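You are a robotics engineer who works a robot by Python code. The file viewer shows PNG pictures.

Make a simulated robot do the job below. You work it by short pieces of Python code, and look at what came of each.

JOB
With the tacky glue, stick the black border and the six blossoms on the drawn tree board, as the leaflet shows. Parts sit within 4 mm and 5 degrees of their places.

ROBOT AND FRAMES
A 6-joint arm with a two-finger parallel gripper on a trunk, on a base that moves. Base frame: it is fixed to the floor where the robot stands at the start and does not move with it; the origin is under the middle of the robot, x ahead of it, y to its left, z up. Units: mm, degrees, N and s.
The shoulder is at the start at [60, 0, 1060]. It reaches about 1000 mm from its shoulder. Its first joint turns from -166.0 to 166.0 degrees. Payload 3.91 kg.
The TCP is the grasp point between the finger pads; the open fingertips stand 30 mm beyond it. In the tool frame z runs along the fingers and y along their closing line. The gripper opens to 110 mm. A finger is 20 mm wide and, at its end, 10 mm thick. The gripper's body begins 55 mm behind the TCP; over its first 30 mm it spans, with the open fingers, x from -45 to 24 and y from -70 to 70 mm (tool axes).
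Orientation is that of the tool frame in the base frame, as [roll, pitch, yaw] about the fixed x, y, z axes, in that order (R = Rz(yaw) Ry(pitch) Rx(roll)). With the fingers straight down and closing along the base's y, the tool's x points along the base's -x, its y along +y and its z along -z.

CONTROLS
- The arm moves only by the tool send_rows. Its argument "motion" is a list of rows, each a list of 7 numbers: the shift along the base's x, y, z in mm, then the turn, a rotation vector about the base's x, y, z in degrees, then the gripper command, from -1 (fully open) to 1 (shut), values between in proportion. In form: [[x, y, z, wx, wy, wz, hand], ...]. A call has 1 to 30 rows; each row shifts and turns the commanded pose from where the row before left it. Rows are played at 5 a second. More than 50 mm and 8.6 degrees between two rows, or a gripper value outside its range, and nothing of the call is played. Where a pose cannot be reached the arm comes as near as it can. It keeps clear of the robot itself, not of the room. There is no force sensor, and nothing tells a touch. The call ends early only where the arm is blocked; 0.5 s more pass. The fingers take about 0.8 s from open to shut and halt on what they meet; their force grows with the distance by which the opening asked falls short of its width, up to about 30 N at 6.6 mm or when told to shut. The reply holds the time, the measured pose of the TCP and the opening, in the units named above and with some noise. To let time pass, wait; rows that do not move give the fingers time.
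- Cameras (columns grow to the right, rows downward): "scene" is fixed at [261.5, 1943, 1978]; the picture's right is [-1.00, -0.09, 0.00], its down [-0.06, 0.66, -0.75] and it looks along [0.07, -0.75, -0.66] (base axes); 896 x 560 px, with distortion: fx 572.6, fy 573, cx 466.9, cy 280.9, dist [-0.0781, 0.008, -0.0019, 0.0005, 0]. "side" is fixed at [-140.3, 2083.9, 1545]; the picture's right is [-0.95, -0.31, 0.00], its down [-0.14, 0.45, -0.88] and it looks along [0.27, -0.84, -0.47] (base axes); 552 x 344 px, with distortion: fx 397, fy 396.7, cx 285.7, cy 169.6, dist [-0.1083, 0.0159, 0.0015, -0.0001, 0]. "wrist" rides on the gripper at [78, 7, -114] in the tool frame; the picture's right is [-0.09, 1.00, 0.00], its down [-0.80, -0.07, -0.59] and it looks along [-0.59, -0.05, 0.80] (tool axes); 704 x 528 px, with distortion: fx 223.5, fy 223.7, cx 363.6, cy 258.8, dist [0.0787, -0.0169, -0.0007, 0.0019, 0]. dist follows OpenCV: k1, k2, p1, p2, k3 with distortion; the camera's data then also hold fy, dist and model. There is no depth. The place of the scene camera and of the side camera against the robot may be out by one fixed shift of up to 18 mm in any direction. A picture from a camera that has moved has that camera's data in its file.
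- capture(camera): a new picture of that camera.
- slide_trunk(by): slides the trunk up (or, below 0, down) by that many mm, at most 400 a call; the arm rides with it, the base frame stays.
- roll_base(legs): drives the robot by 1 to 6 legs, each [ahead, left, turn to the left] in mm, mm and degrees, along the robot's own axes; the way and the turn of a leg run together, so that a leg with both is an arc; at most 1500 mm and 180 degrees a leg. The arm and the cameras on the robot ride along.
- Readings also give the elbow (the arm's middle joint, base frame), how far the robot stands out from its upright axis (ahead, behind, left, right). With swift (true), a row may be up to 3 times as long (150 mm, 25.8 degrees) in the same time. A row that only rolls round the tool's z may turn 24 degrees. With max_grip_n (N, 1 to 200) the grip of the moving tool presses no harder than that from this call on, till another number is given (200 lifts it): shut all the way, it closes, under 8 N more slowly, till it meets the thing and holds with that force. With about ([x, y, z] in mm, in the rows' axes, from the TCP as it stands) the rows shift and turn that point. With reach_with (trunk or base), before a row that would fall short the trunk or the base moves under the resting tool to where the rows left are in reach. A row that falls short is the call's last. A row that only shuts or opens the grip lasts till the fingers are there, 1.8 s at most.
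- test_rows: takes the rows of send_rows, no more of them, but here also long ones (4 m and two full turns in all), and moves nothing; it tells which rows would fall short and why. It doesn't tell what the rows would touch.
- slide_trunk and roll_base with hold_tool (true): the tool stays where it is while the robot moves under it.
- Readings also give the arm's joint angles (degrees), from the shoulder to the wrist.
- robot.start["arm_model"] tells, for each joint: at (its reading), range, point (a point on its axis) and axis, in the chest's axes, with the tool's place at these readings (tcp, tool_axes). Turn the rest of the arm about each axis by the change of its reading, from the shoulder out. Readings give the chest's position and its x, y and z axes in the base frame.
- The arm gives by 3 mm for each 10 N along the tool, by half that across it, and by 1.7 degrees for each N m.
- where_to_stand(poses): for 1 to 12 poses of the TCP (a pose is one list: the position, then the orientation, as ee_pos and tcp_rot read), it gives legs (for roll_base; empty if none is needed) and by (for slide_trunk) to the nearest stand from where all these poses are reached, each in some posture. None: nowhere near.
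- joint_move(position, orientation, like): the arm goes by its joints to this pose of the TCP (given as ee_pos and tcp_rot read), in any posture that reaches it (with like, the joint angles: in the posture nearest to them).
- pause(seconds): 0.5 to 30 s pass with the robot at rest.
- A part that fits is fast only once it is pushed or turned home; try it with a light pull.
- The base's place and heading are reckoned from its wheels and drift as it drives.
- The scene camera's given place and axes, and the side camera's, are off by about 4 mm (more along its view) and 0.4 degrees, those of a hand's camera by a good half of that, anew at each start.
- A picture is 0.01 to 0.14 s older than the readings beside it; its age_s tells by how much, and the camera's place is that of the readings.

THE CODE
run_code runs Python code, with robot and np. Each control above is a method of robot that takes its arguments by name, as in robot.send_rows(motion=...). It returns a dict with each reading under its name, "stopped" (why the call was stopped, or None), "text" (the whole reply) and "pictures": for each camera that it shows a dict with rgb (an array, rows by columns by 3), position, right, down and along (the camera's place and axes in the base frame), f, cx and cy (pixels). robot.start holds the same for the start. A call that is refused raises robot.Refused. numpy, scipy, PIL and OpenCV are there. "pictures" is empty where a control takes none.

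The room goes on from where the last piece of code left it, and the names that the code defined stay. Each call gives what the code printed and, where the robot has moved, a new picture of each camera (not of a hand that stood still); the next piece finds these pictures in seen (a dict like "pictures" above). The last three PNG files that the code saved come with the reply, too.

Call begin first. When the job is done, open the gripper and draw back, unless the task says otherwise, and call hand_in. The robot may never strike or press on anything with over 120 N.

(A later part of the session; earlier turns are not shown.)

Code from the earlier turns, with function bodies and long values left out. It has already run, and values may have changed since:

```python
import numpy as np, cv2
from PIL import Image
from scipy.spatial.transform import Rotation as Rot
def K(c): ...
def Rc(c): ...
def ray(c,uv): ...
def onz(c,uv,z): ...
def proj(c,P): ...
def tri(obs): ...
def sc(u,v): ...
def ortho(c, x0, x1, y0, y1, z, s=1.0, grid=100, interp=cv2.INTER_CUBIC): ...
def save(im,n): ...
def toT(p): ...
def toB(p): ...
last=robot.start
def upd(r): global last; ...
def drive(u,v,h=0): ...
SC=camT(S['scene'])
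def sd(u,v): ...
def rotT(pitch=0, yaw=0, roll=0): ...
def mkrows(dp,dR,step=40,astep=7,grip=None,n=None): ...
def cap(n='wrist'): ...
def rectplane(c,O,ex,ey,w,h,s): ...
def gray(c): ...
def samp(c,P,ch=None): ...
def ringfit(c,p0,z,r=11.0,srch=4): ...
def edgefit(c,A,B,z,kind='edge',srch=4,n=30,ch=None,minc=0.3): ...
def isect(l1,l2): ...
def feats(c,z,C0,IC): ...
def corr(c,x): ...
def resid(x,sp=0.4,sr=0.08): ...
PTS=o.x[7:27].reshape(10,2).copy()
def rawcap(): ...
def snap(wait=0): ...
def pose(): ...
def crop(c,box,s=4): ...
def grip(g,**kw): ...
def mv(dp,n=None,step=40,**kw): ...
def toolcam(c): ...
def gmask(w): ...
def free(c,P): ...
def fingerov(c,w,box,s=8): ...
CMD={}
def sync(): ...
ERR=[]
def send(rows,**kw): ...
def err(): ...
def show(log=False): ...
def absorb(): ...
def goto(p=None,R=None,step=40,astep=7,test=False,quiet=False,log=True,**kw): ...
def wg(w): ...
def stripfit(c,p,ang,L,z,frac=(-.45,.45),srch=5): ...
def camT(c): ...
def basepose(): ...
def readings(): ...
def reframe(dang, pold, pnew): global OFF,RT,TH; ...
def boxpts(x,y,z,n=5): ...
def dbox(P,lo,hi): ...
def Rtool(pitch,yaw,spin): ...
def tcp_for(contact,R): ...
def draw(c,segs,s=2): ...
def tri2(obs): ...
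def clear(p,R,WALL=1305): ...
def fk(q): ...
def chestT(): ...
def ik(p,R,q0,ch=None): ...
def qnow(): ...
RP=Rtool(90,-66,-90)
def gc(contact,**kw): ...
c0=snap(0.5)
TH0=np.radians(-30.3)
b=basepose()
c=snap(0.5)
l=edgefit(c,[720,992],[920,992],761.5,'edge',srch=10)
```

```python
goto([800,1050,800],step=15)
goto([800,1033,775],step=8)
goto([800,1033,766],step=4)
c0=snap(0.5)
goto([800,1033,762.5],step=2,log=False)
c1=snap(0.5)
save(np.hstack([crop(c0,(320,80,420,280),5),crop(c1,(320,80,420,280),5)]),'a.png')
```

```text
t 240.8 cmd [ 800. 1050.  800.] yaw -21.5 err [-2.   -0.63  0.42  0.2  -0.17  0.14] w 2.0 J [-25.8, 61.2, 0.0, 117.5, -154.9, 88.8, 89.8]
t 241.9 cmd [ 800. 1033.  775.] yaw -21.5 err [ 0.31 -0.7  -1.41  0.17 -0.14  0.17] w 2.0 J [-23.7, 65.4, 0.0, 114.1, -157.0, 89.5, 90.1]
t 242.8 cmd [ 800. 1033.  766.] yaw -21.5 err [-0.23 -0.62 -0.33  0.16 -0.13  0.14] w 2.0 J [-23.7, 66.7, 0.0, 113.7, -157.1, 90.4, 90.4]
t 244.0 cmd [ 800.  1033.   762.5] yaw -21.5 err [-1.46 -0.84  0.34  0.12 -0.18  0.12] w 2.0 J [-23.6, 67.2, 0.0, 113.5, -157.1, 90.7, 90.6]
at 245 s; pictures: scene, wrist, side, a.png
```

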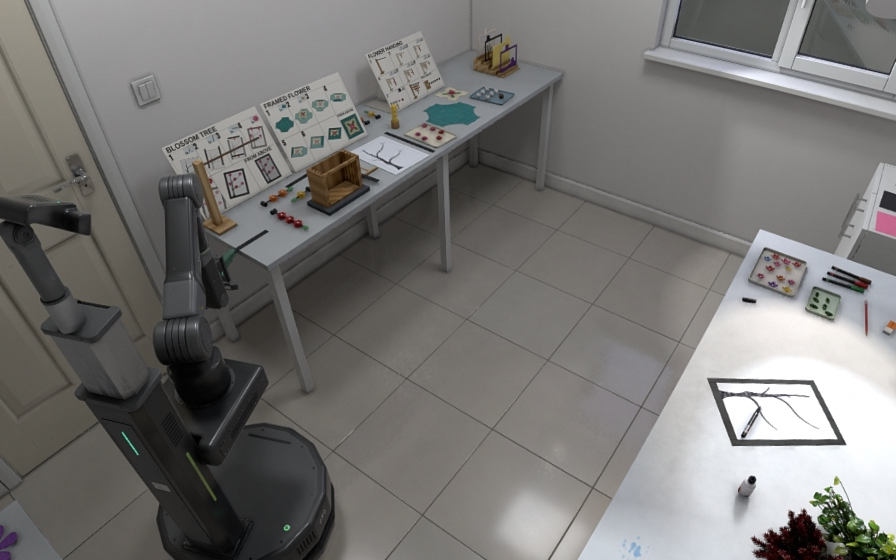

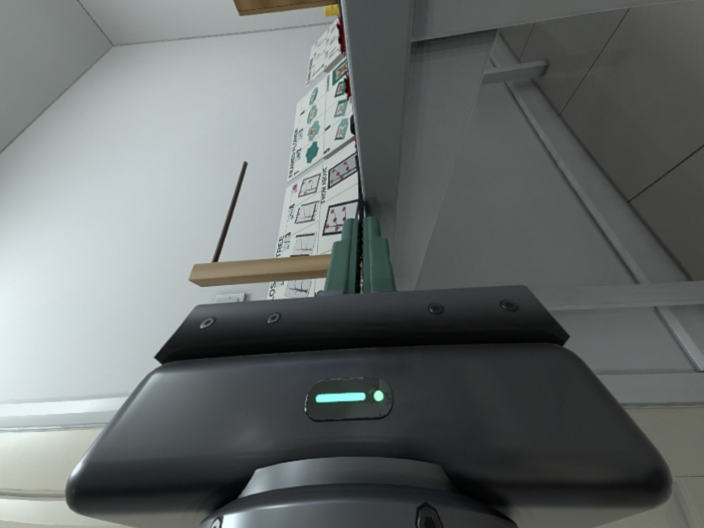

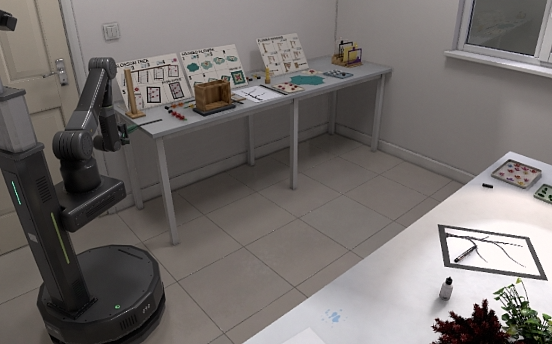

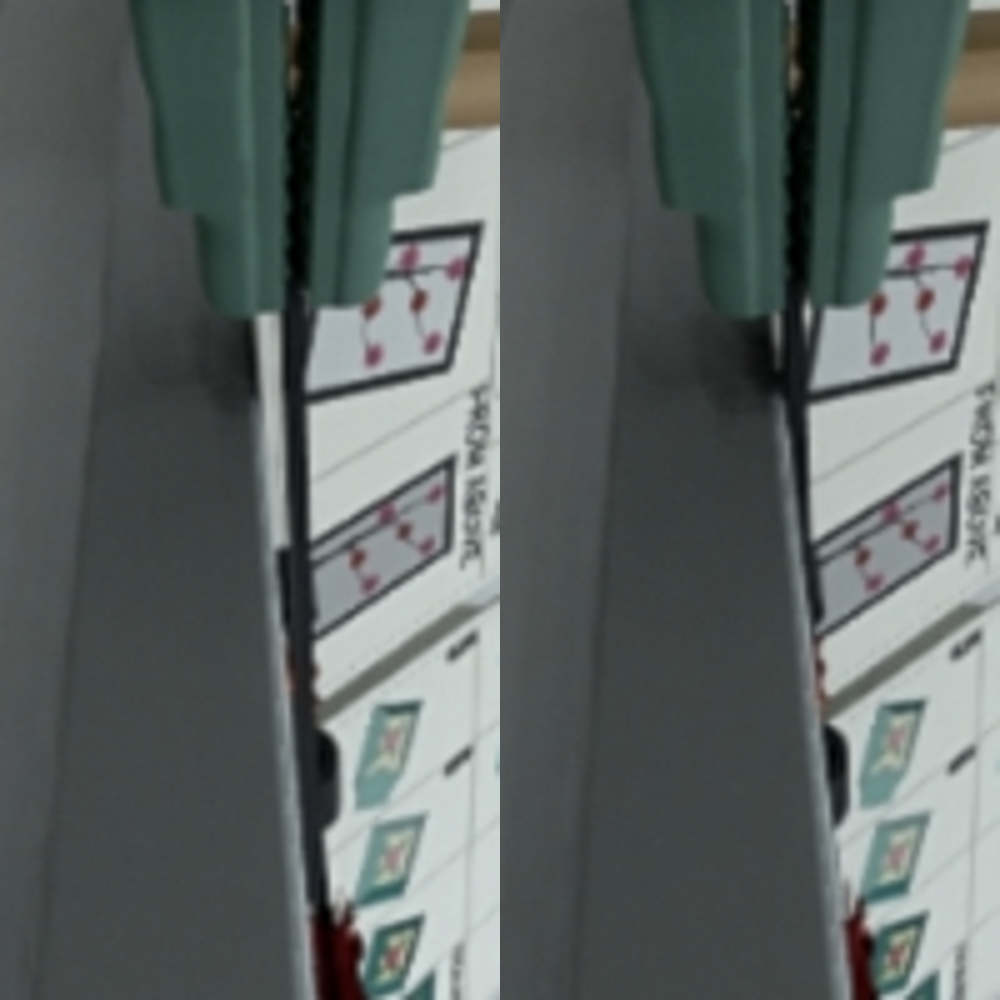

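```python
grip(wg(24))
goto([782,1075,763],step=10)
goto([770,1080,870],step=25)
goto([760,1060,900],Rtool(60,-68,-12),step=15,astep=6)
goto([770,1030,940],rotT(35,-72),step=15,astep=5)
goto([790,980,940],rotT(15,-80),step=15,astep=4)
goto([805,950,900],rotT(0,-90),step=15,astep=4)
c=snap(0.5)
save(ortho(c,640,1000,740,1100,763.5,2.5,grid=25),'a.png')
s4=stripfit(c,[810,942],-90,174,763.5,srch=7)
```

```text
width 23.7
t 246.8 cmd [ 782. 1075.  763.] yaw -21.5 err [ 0.64 -0.24 -0.62  0.26 -0.09  0.15] w 23.7 J [-27.6, 68.1, 0.0, 119.7, -152.9, 96.8, 93.8]
t 248.2 cmd [ 770. 1080.  870.] yaw -21.5 err [ 0.06 -1.77 -1.48  0.24 -0.08  0.18] w 23.7 J [-26.4, 49.1, 0.0, 126.4, -154.2, 85.8, 88.2]
t 252.2 cmd [ 760. 1060.  900.] yaw -61.9 err [-0.96 -0.94 -1.05  0.18  0.05 -0.26] w 23.7 J [-23.3, 27.1, 0.0, 122.3, -139.2, 33.7, 145.5]
t 253.8 cmd [ 770. 1030.  940.] yaw -72.0 err [-0.43 -0.99 -2.05  0.17 -0.18 -0.26] w 23.7 J [-32.3, 23.4, 0.0, 102.7, -41.5, 31.7, 69.6]
t 255.5 cmd [790. 980. 940.] yaw -80.0 err [-1.86 -0.29 -1.09  0.1   0.09  0.03] w 23.7 J [-26.9, 33.3, 0.0, 76.9, -11.3, 58.8, 45.2]
t 257.0 cmd [805. 950. 900.] yaw -90.0 err [-1.22 -0.23 -0.92  0.12  0.27 -0.2 ] w 23.7 J [-22.5, 44.3, 0.0, 61.7, -0.1, 74.1, 46.2]
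strip [812.35 942.27] ang -89.50 w 17.73 ends [np.float64(-86.79999999999887), np.float64(86.2999999999989)]
at 257 s; pictures: scene, wrist, side, a.png
```

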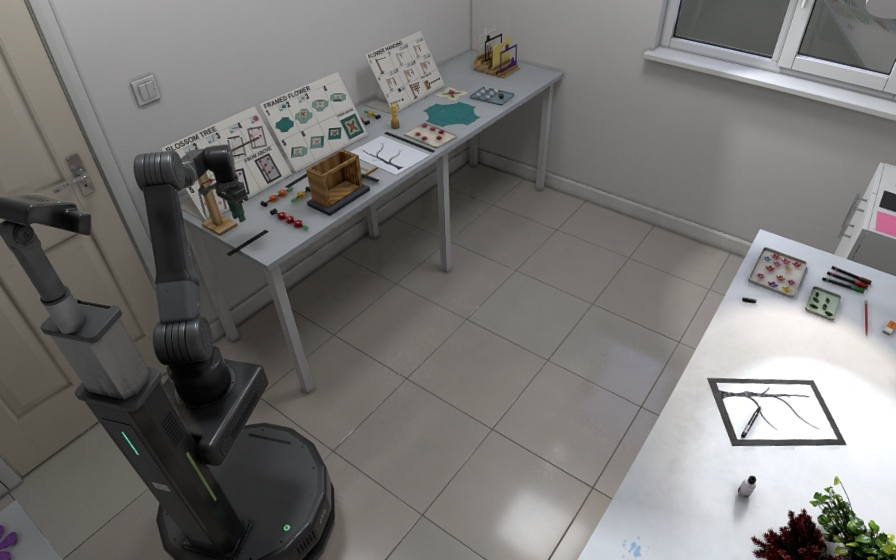

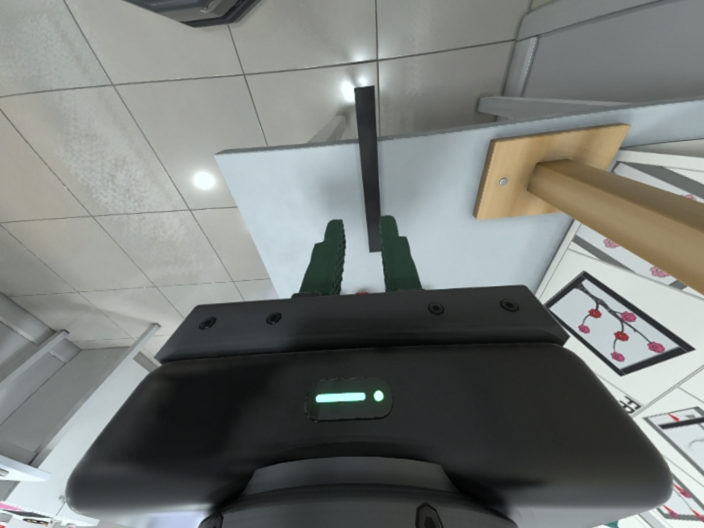

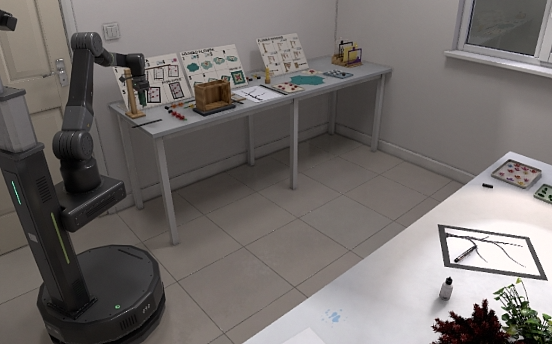

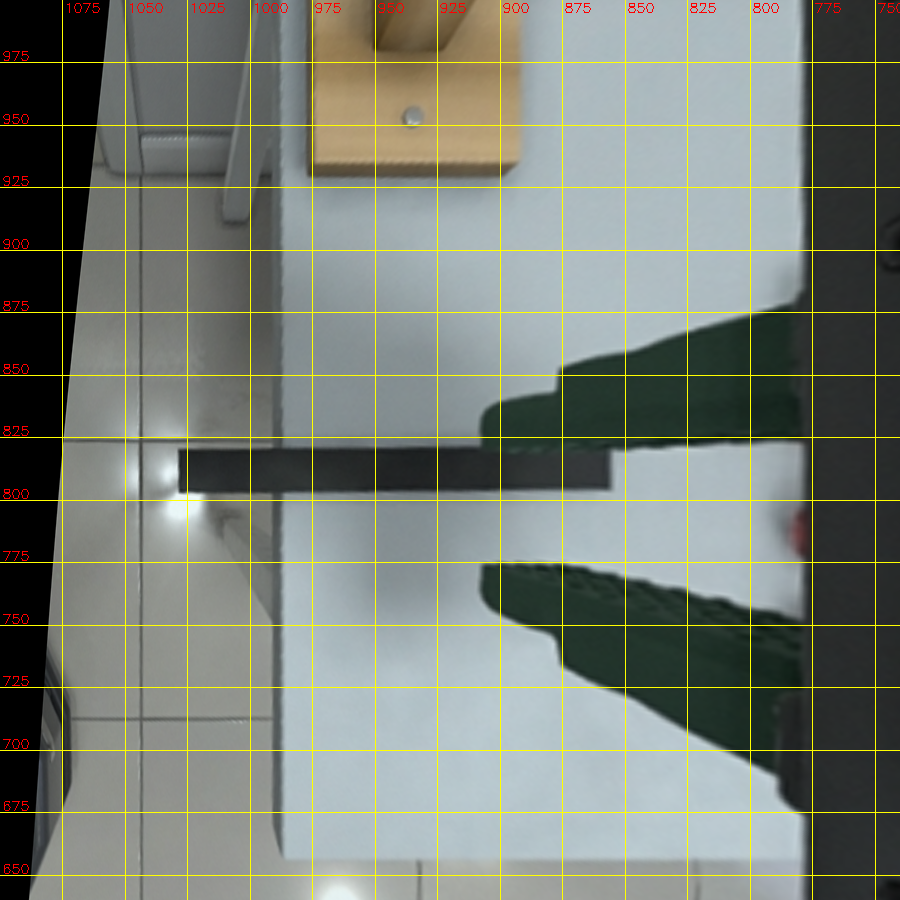

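```python
def touchdown(p,zexp,over=3.0):
    goto([*p,zexp+3],step=6,log=False,quiet=True); goto([*p,zexp],step=3,log=False,quiet=True); goto([*p,zexp-over],step=3,log=False,quiet=True)
    e=err()[2]; 
    while e<1.8 and CMD['p'][2]>zexp-7:
        goto([*p,CMD['p'][2]-1.5],log=False,quiet=True); e=err()[2]
    zc=CMD['p'][2]+e; print('contact',zc,'err',e); return zc
def pickstrip(sp,sa,L,zc0=790.3,ztop=763.5):
    if abs(last['width']-31)>2: grip(wg(31))
    goto([*sp,zc0+45],rotT(0,sa),step=25); goto([*sp,zc0+28],quiet=True); ERR.append(err()); goto([*sp,zc0+16]); absorb()
    c=snap(0.5); sp2,sa2=stripfit(c,sp,sa,L,ztop,frac=(-.35,.35) if L>200 else (-.45,.45))
    t=np.array([np.cos(np.radians(sa2)),np.sin(np.radians(sa2))]); sp2=sp2-t*((sp2-sp)@t)
    goto([*sp2,zc0+8],rotT(0,sa2),quiet=True)
    zc=touchdown(sp2,zc0)
    goto([*sp2,zc-0.4],log=False,quiet=True)
    grip(1,max_grip_n=12)
    c0=snap()
    goto([*sp2,zc+10],step=5,quiet=True); goto([*sp2,zc+40],step=15)
    return c0
c0=pickstrip(s4[0],s4[1],174)
```

```text
width 31.0
t 259.1 cmd [812.35 942.27 835.3 ] yaw -89.5 err [-2.06  0.47 -1.27  0.03  0.27 -0.27] w 31.0 J [-22.4, 49.7, 0.0, 63.3, -0.1, 67.1, 45.6]
t 260.4 cmd [812.35 942.27 806.3 ] yaw -89.5 err [-2.61  0.42 -2.28  0.07  0.26 -0.27] w 31.0 J [-22.4, 51.9, 0.0, 64.5, -0.1, 63.7, 45.6]
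absorb [-0.95 -0.48 -1.    0.15  0.01 -0.05] 13
strip [811.47 941.96] ang -89.51 w 17.87 ends [np.float64(-86.69999999999888), None]
contact 790.1422221669238 err 2.842222166923875
width 17.3
t 266.5 cmd [811.47 942.26 830.14] yaw -89.5 err [ 0.87 -1.06  0.47  0.03  0.08 -0.24] w 17.3 J [-22.4, 50.2, 0.0, 63.0, 0.0, 66.8, 45.5]
at 267 s; pictures: scene, wrist, side
```

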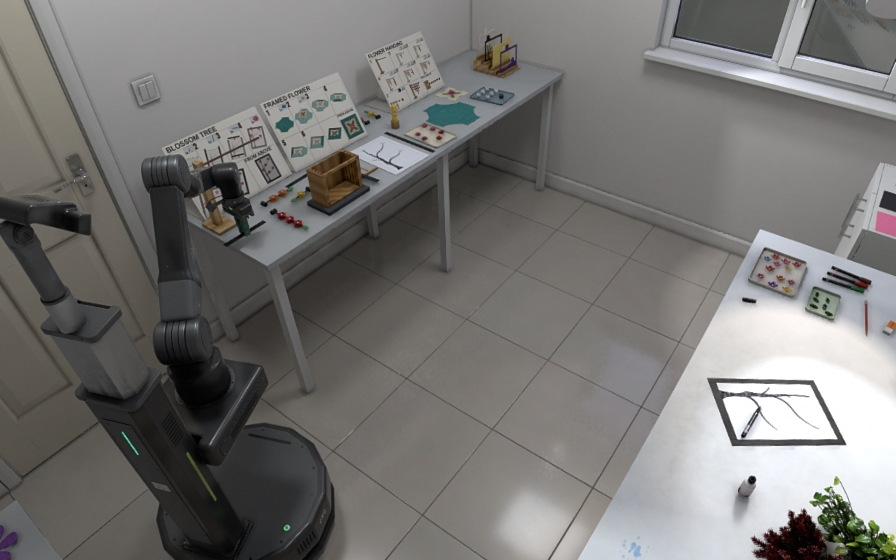

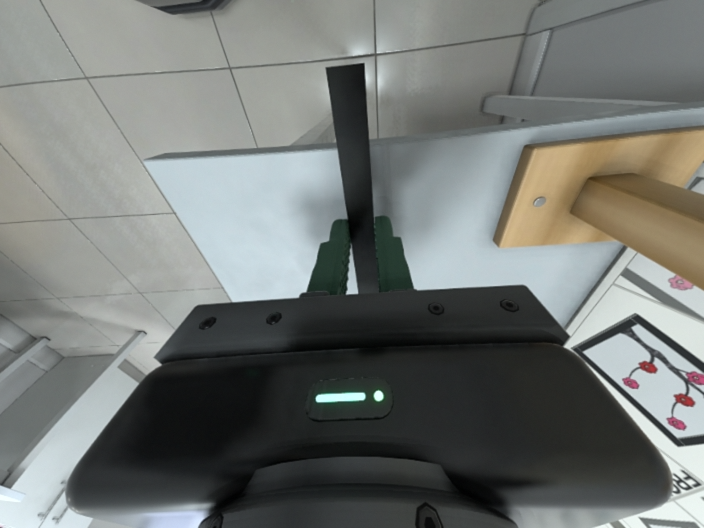

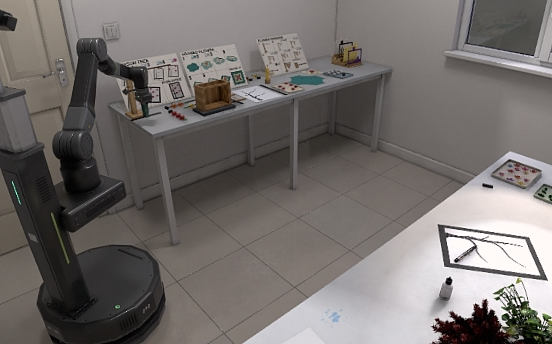

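```python
goto([790,960,950],step=25)
b=basepose(); a=np.radians(b[2])
goto([b[0]+420*np.cos(a),b[1]+420*np.sin(a),950],rotT(0,b[2]),step=25,astep=5)
upd(robot.slide_trunk(by=150))
drive(270,1380,b[2])
upd(robot.roll_base(legs=[[0,0,-basepose()[2]]]))
drive(270,700,0)
drive(290,240,0)
sync(); show()
goto([800,200,1000],rotT(0,0),step=25)
c=snap(0.5)
save(ortho(c,620,1100,-200,650,765,1.8,grid=50),'a.png')
```

```text
t 268.0 cmd [790. 960. 950.] yaw -89.5 err [-0.24 -2.5  -1.24  0.13  0.08 -0.21] w 17.3 J [-22.0, 40.0, 0.0, 60.8, 0.0, 79.1, 45.2]
t 270.6 cmd [ 562.09 1083.5   950.  ] yaw -66.6 err [-2.57 -0.76 -1.8   0.04  0.25 -0.28] w 17.3 J [-10.2, 12.1, 0.0, 101.0, -0.1, 67.0, 10.4]
base [ 268.68 1381.57  -66.66]
base [283.06 695.5    1.44]
base [293.15 243.65  -0.26]
t 285.1 cmd [ 710.68  233.22 1099.89] yaw -0.4 err [0. 0. 0. 0. 0. 0.] w 17.3 J [-10.2, 12.1, 0.0, 100.9, 0.0, 67.1, 10.4]
t 286.7 cmd [ 800.  200. 1000.] yaw -0.0 err [ 1.23  1.81 -0.16 -0.11 -0.02  0.1 ] w 17.3 J [-4.0, 31.1, 0.0, 94.1, -0.1, 54.7, 3.8]
at 287 s; pictures: scene, wrist, side, a.png
```

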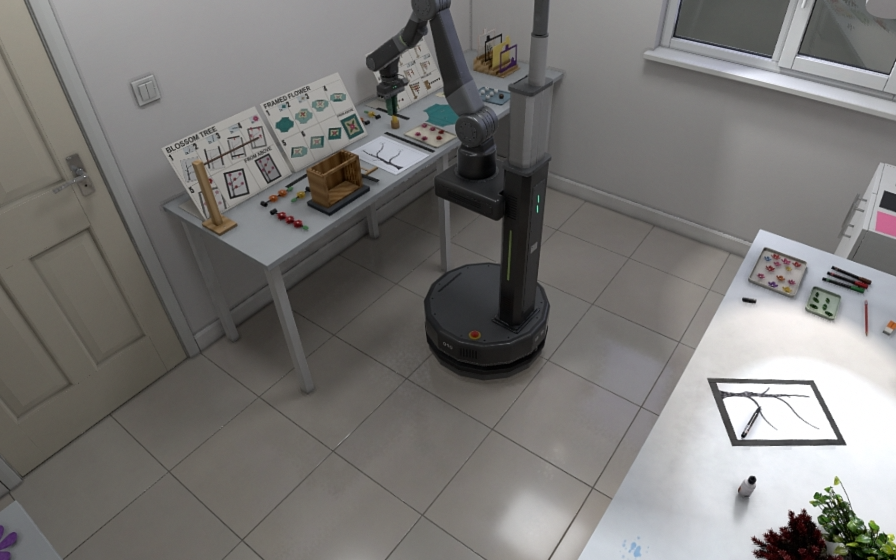

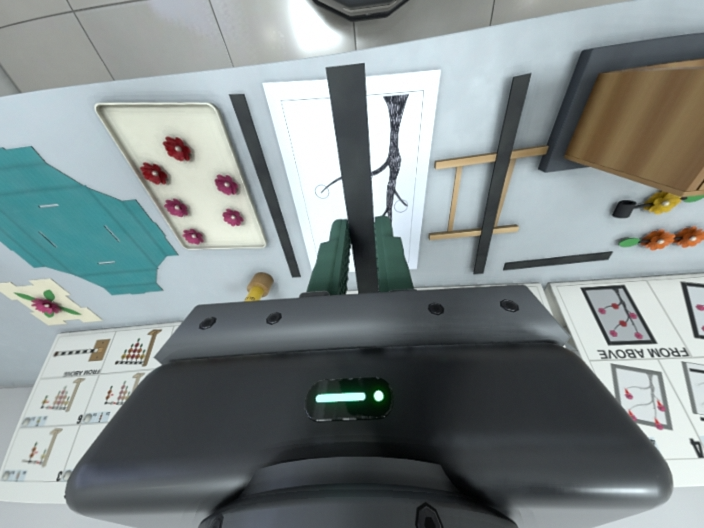

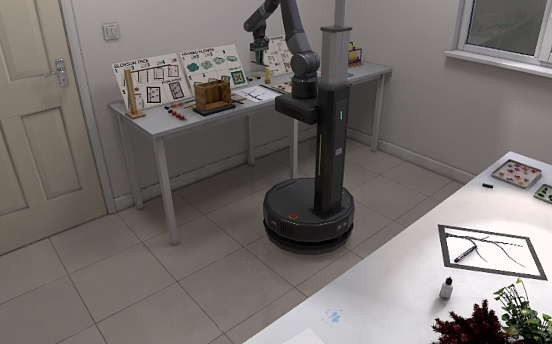

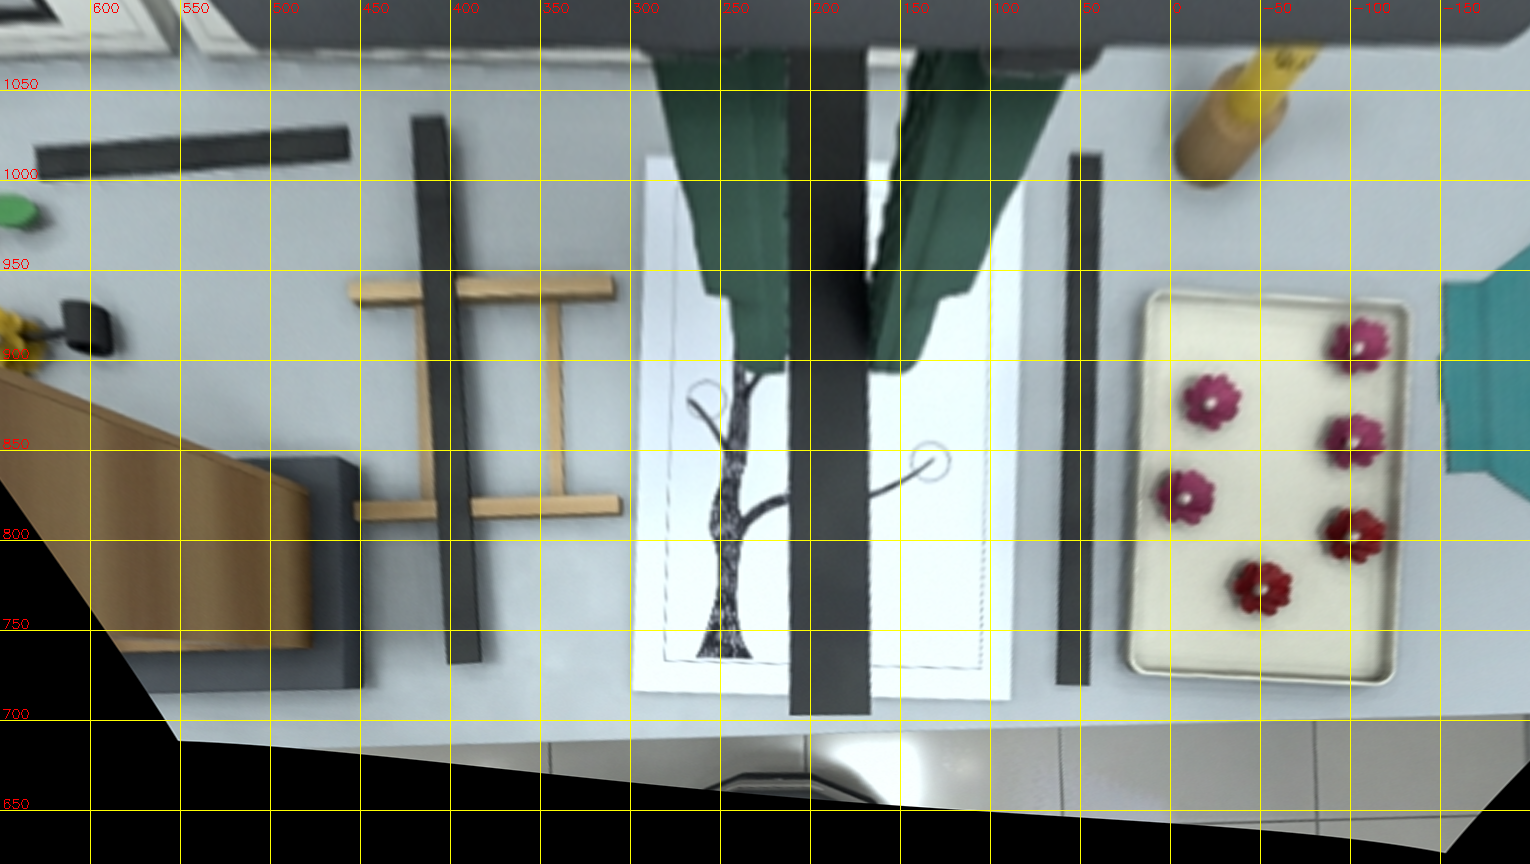

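```python
goto([750,200,1000],quiet=True)
drive(343,225,0); sync()
vs=[]
for p,yaw in [([870,130,960],0),([870,280,980],0),([850,200,940],90),([850,200,940],45)]:
    goto(p,rotT(0,yaw),step=25,astep=6); vs.append(snap(0.5))
save(np.hstack([ortho(c,680,1060,40,480,765,1.6,grid=50) for c in (vs[1],vs[2])]),'a.png')
```

```text
base [341.99 218.15  -0.16]
t 290.5 cmd [870. 130. 960.] yaw -0.0 err [ 1.21 -0.17 -0.76 -0.19  0.02  0.13] w 17.3 J [2.7, 37.7, 0.0, 91.4, -0.1, 50.8, -2.9]
t 292.8 cmd [870. 280. 980.] yaw -0.0 err [ 0.38  0.93  2.76 -0.25  0.04  0.16] w 17.3 J [-15.7, 34.9, 0.0, 91.4, -0.2, 53.7, 15.5]
t 296.6 cmd [850. 200. 940.] yaw 90.0 err [ 0.05 -0.69 -0.12 -0.26  0.07 -0.17] w 17.3 J [-6.1, 37.2, 0.0, 97.2, -0.4, 45.7, -83.7]
t 299.1 cmd [850. 200. 940.] yaw 45.0 err [-0.23  0.03  1.04  0.13  0.22  0.18] w 17.3 J [-6.0, 37.1, 0.0, 97.1, 0.2, 46.0, -39.4]
at 300 s; pictures: scene, wrist, side, a.png
```

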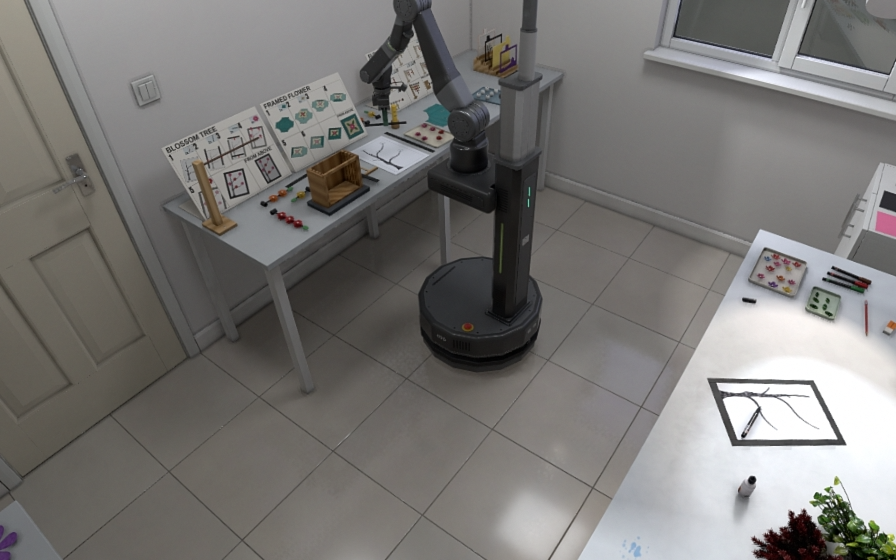

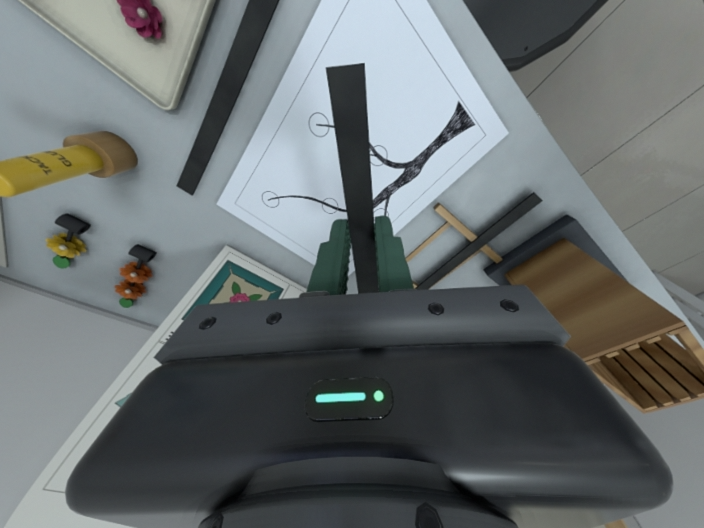

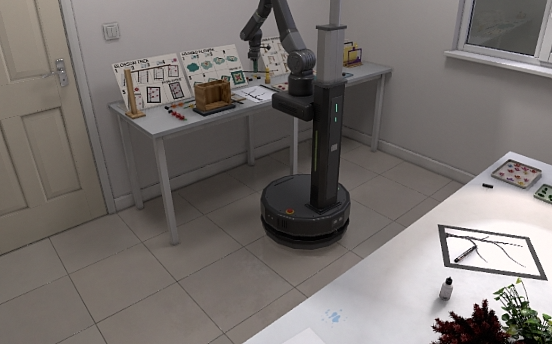

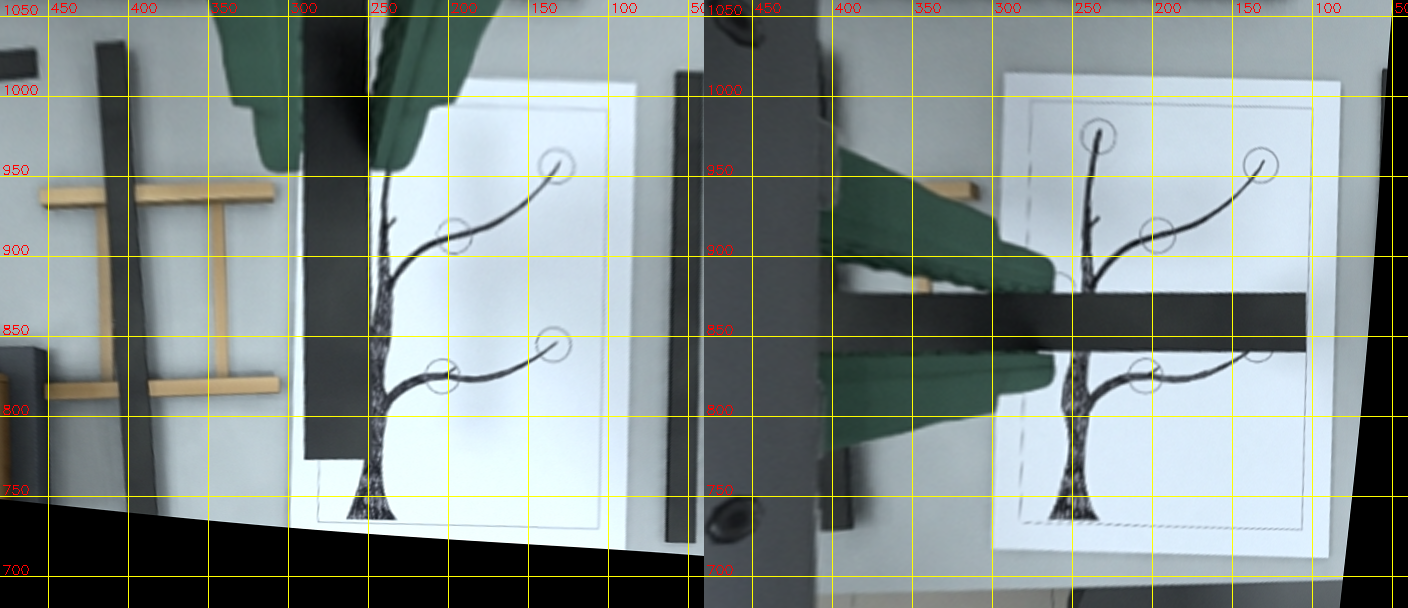

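```python
absorb()
reframe(-1.35,[863.1,191.4],[830,190])
goto([830,300,930],rotT(0,2.5),step=25)
r1=snap(0.5)
goto([840,352,860],rotT(0,2.5),step=20)
r2=snap(0.5)
for z in (772,776):
    print(z); stripfit(r1,[843,404],4,297,z,srch=7); stripfit(r2,[843,404],4,297,z,srch=7)
save(np.hstack([ortho(c,680,1020,260,480,773,3,grid=25) for c in (r1,r2)]),'a.png')
```

```text
absorb [ 0.35  0.03  0.73 -0.14  0.09  0.07] 4
t 301.4 cmd [830. 300. 930.] yaw 2.5 err [-2.01 -0.41  1.23  0.04 -0.33 -0.17] w 17.3 J [-18.2, 39.8, 0.0, 94.1, 0.0, 45.6, 17.1]
t 303.4 cmd [840. 352. 860.] yaw 2.5 err [-0.85 -1.17 -0.62  0.02 -0.33 -0.05] w 17.3 J [-23.4, 49.8, 0.0, 90.9, 0.0, 38.8, 22.2]
772
strip [843.91 400.08] ang 3.01 w 14.74 ends [None, np.float64(149.19999999999882)]
strip [843.07 399.96] ang 1.03 w 12.40 ends [None, None]
776
strip [840.19 399.75] ang 2.63 w 13.08 ends [None, np.float64(145.49999999999903)]
strip [843.06 400.17] ang 0.90 w 12.82 ends [None, None]
at 304 s; pictures: scene, wrist, side, a.png
```

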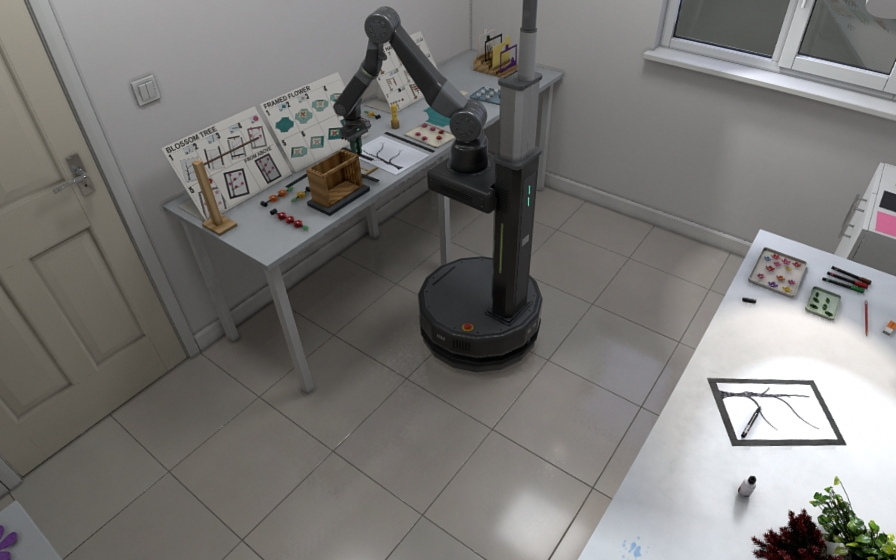

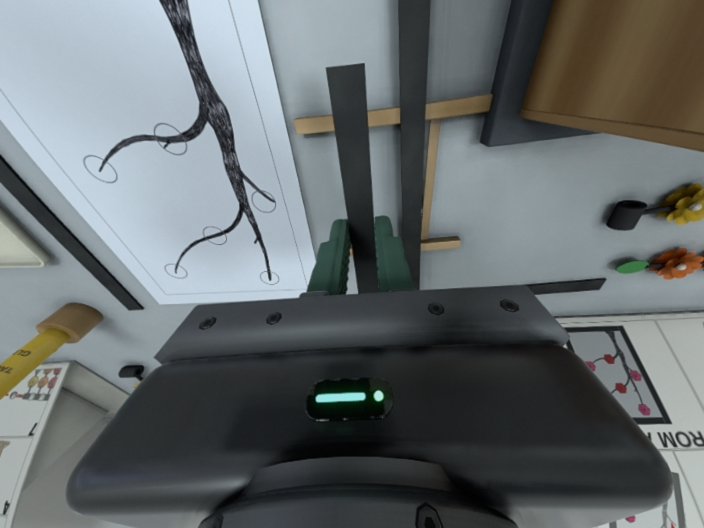

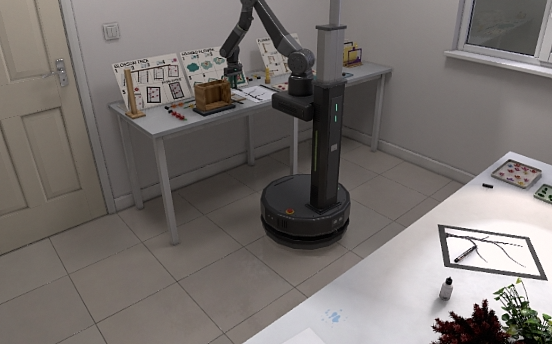

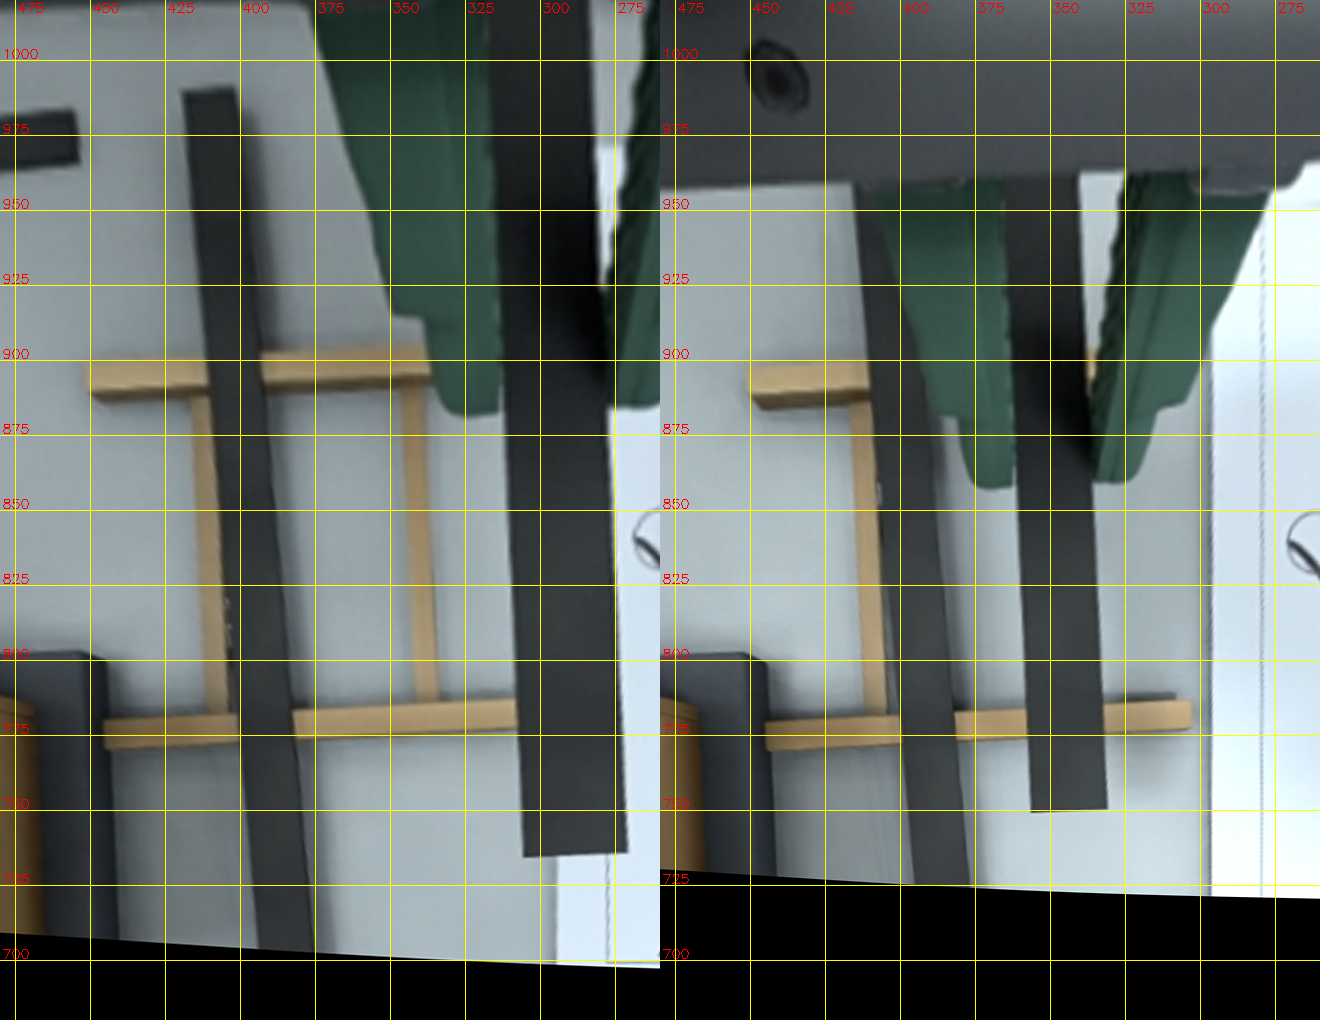

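```python
goto([838,349,815],step=15); goto([838,349,805],step=5); absorb()
cs=[]
for z in (803,801.5,800,798.8):
    goto([838,349,z],log=False); cs.append(snap())
    if err()[2]>1.8: break
save(np.hstack([crop(c,(300,50,420,280),3) for c in cs]),'a.png')
```

```text
t 305.2 cmd [838. 349. 815.] yaw 2.5 err [-1.97  2.23  0.34  0.01 -0.38  0.02] w 17.3 J [-23.6, 54.9, 0.0, 91.1, 0.0, 33.5, 22.3]
t 305.9 cmd [838. 349. 805.] yaw 2.5 err [-0.51  0.56  0.69  0.07 -0.16  0.04] w 17.3 J [-23.4, 56.1, 0.0, 90.8, 0.0, 32.7, 22.2]
absorb [-1.33  0.3   0.41  0.03 -0.3  -0.04] 4
t 306.5 cmd [838. 349. 803.] yaw 2.5 err [ 0.46  1.29 -0.76  0.03  0.05  0.09] w 17.3 J [-23.5, 56.6, 0.0, 90.6, 0.0, 32.4, 22.2]
t 307.0 cmd [838.  349.  801.5] yaw 2.5 err [-0.08  0.85 -0.78  0.08  0.11  0.05] w 17.3 J [-23.4, 56.8, 0.0, 90.7, 0.0, 32.1, 22.2]
t 307.5 cmd [838. 349. 800.] yaw 2.5 err [-0.16  1.21  0.32  0.08  0.11  0.03] w 17.3 J [-23.4, 56.9, 0.0, 90.7, 0.0, 32.1, 22.1]
t 307.8 cmd [838.  349.  798.8] yaw 2.5 err [-0.13  1.19  1.35  0.07  0.18  0.03] w 17.3 J [-23.4, 57.0, 0.0, 90.6, 0.0, 32.2, 22.1]
at 308 s; pictures: scene, wrist, side, a.png
```

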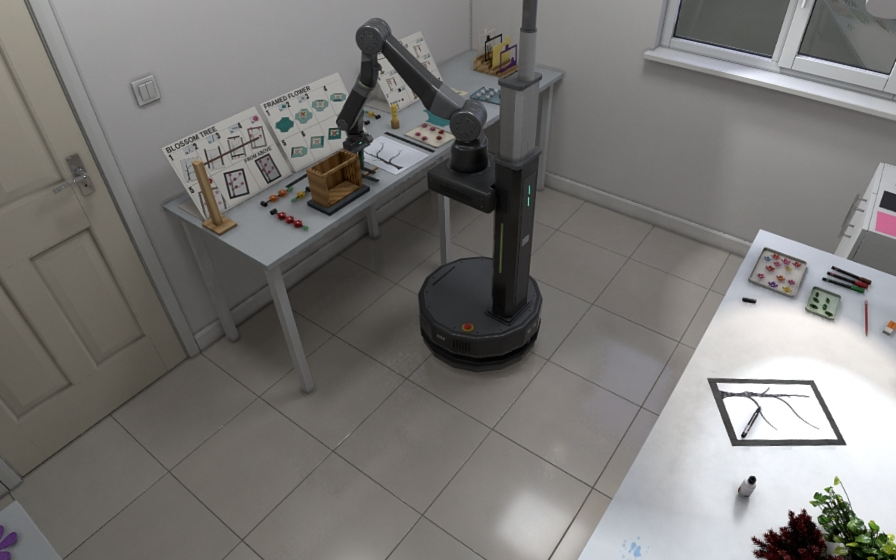

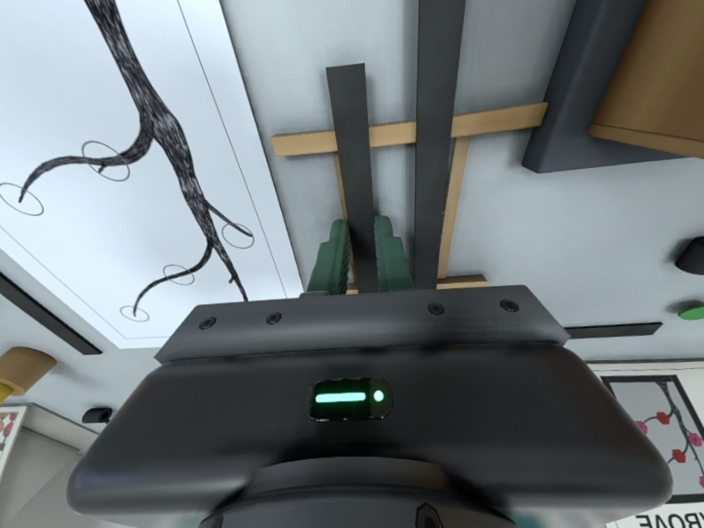

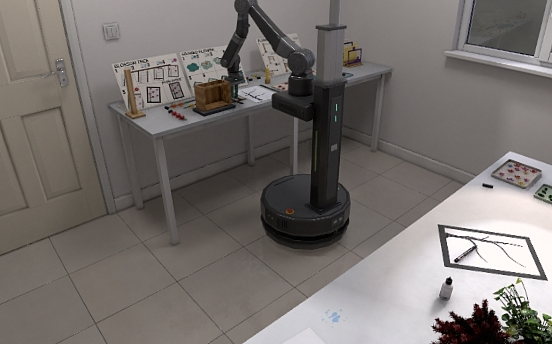

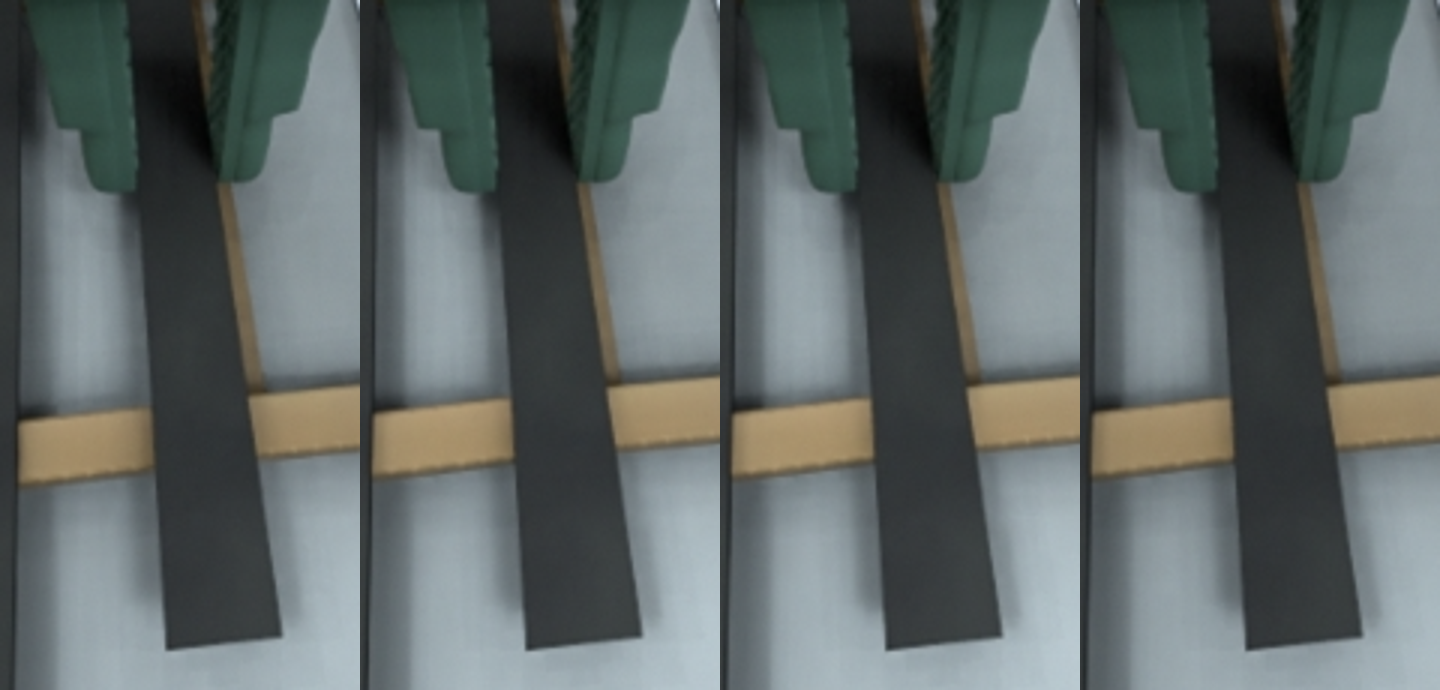

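```python
goto([838,349,800.2],log=False,quiet=True)
grip(wg(30)); goto([838,349,830],step=15,quiet=True); goto([830,300,900],rotT(0,0),quiet=True)
grip(-1)
vs=[]
for p,pit,yaw in [([830,190,900],0,0),([770,190,860],0,0),([900,190,870],0,0),([830,190,900],0,90),([830,190,900],0,-90),([830,190,880],0,40),([830,190,880],0,-40)]:
    goto(p,rotT(pit,yaw)); vs.append(snap(0.5))
absorb()
a=np.radians(4.25); Rz2=np.array([[np.cos(a),-np.sin(a)],[np.sin(a),np.cos(a)]])
cen=(PTS[6]+PTS[8])/2; PB=(PTS-cen)@Rz2.T+[830,190]; PB[9]=[699,277.5]; print(PB)
allf=[]
for c in vs:
    f=feats(c,765,PB[:6],PB[6:]); allf.append(f); print({i:tuple(np.round(p[:2]-PB[i],1).tolist()) for i,p in f.items()})
```

```text
width 30.4
width 109.9
t 313.3 cmd [830. 190. 900.] yaw -0.0 err [ 1.99 -0.18 -0.19  0.08  0.16  0.1 ] w 109.9 J [-4.7, 43.1, 0.0, 95.4, 0.2, 41.6, 5.7]
t 314.6 cmd [770. 190. 860.] yaw -0.0 err [4.53 1.35 0.18 0.03 0.02 0.1 ] w 109.9 J [-5.8, 44.2, 0.0, 105.9, 0.1, 29.9, 6.8]
t 316.4 cmd [900. 190. 870.] yaw -0.0 err [-0.93 -1.14  0.78  0.07  0.19  0.06] w 109.9 J [-4.0, 51.7, 0.0, 83.1, 0.1, 45.4, 5.0]
t 319.9 cmd [830. 190. 900.] yaw 90.0 err [-0.73  1.02 -0.75 -0.12 -0.04 -0.09] w 109.9 J [-5.0, 42.9, 0.0, 95.9, -0.2, 41.2, -83.6]
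t 326.0 cmd [830. 190. 900.] yaw -90.0 err [ 0.25  1.34  0.02 -0.05  0.17 -0.06] w 109.9 J [-5.0, 42.9, 0.0, 95.8, -0.1, 41.3, 96.3]
t 330.7 cmd [830. 190. 880.] yaw 40.0 err [ 0.65  0.27 -1.64 -0.1   0.23  0.03] w 109.9 J [-5.0, 45.6, 0.0, 95.9, -0.1, 38.8, -33.8]
t 334.0 cmd [830. 190. 880.] yaw -40.0 err [-0.51  0.28 -2.49  0.16 -0.16 -0.08] w 109.9 J [-4.9, 45.5, 0.0, 96.3, 0.3, 38.0, 45.9]
absorb [ 0.75  0.42 -0.59  0.01  0.08  0.01] 7
[[939.85 235.23]
 [924.49 133.69]
 [879.18 196.82]
 [843.57 258.19]
 [812.79 133.09]
 [791.41 202.34]
 [961.44 277.77]
 [960.72 102.42]
 [698.56 102.23]
 [699.   277.5 ]]
{0: (-0.8, -2.1), 1: (-0.6, -1.7), 2: (-0.3, -1.9), 3: (-0.3, -1.9), 4: (-0.1, -1.6), 5: (-0.0, -1.9), 7: (-0.6, -1.6)}
{2: (-0.6, -0.4), 3: (-0.5, -0.3), 4: (-0.6, -0.2), 5: (-0.4, -0.4), 8: (-0.5, 0.1)}
{0: (-0.8, -2.0), 1: (-0.7, -1.5), 2: (-0.5, -1.7), 3: (-0.1, -1.9), 4: (-0.2, -1.2)}
{1: (-2.4, -1.4), 2: (-2.1, -1.6), 3: (-1.8, -1.9), 4: (-1.9, -1.3), 5: (-1.8, -1.6), 7: (-2.5, -1.4), 8: (-1.8, -1.0)}
{0: (0.5, -1.3), 2: (0.3, -1.3), 3: (0.4, -1.1), 4: (-0.0, -1.1), 5: (0.1, -1.1), 6: (0.3, -1.3)}
{0: (-0.0, -1.5), 2: (-0.1, -1.4), 3: (-0.1, -1.2), 4: (-0.3, -1.4), 5: (-0.3, -1.3)}
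{1: (-2.1, -1.7), 2: (-1.7, -2.0), 3: (-1.3, -2.3), 4: (-1.5, -1.4), 5: (-1.1, -1.9), 8: (-0.8, -1.0)}
at 334 s; pictures: scene, wrist, side
```

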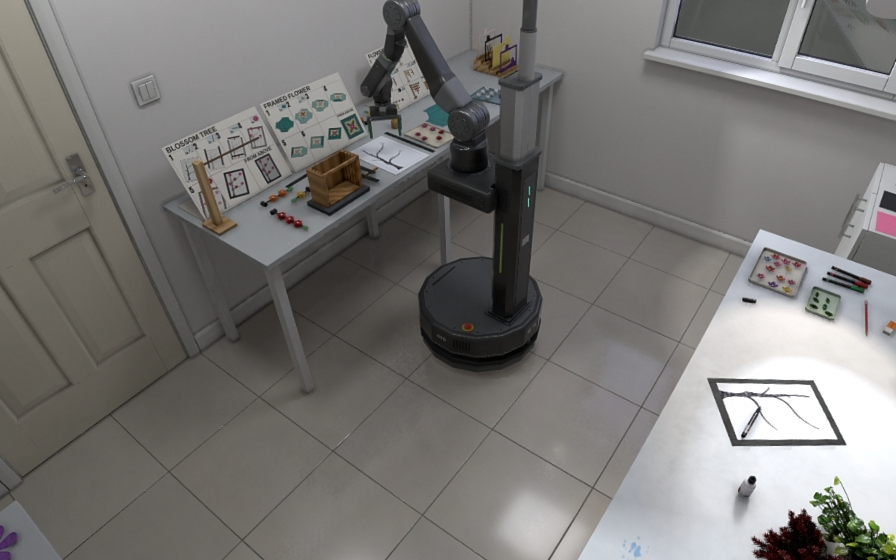

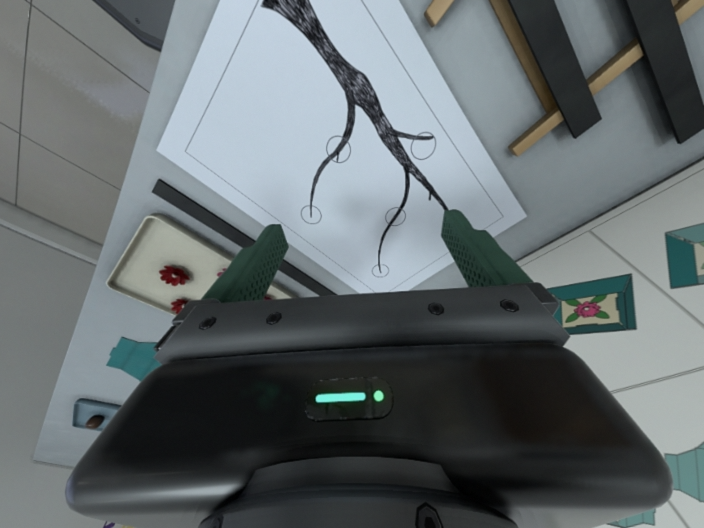

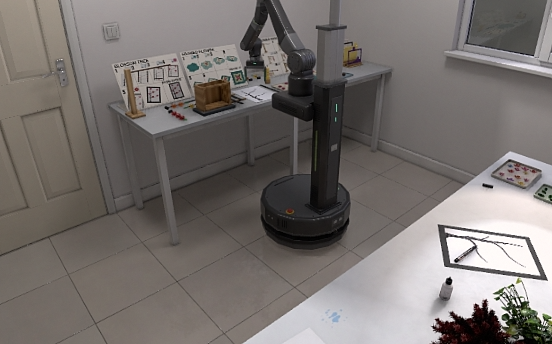

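```python
reframe(-0.08,[829.25,188.65],[830,190])
goto([870,60,950],rotT(0,0))
goto([915,-25,940],rotT(10,0)); ga=snap(0.5)
goto([945,60,960],rotT(10,-75)); gb=snap(0.5)
def big(c,box,s=5,grid=10):
    x0,y0,x1,y1=box; im=np.array(Image.fromarray(c['rgb'][y0:y1,x0:x1]).resize(((x1-x0)*s,(y1-y0)*s),Image.BICUBIC))
    for x in range(x0,x1):
        if x%grid==0:
            X=int((x-x0+.5)*s); cv2.line(im,(X,0),(X,8),(255,0,0),1)
            if x%(2*grid)==0: cv2.putText(im,str(x),(X-12,20),0,0.4,(255,0,0),1)
    for y in range(y0,y1):
        if y%grid==0:
            Y=int((y-y0+.5)*s); cv2.line(im,(0,Y),(8,Y),(255,0,0),1)
            if y%(2*grid)==0: cv2.putText(im,str(y),(10,Y+4),0,0.4,(255,0,0),1)
    return im
save(np.hstack([big(ga,(300,120,440,300)),big(gb,(300,120,440,300))]),'a.png')
```

```text
t 336.8 cmd [870.  60. 950.] yaw 0.0 err [-1.95  0.75 -2.15  0.16  0.24 -0.22] w 109.9 J [10.4, 43.0, 0.0, 83.6, 0.2, 53.5, -9.1]
t 337.9 cmd [915. -25. 940.] yaw 0.0 err [-1.61  3.17 -2.83  0.37  0.25 -0.1 ] w 109.9 J [19.0, 47.7, 0.0, 75.9, 4.6, 47.1, -20.5]
t 340.9 cmd [945.  60. 960.] yaw -75.0 err [-0.4   2.86  0.17 -0.07  0.05 -0.04] w 109.9 J [5.9, 47.9, 0.0, 74.1, -11.6, 55.0, 76.8]
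at 341 s; pictures: scene, wrist, side, a.png
```

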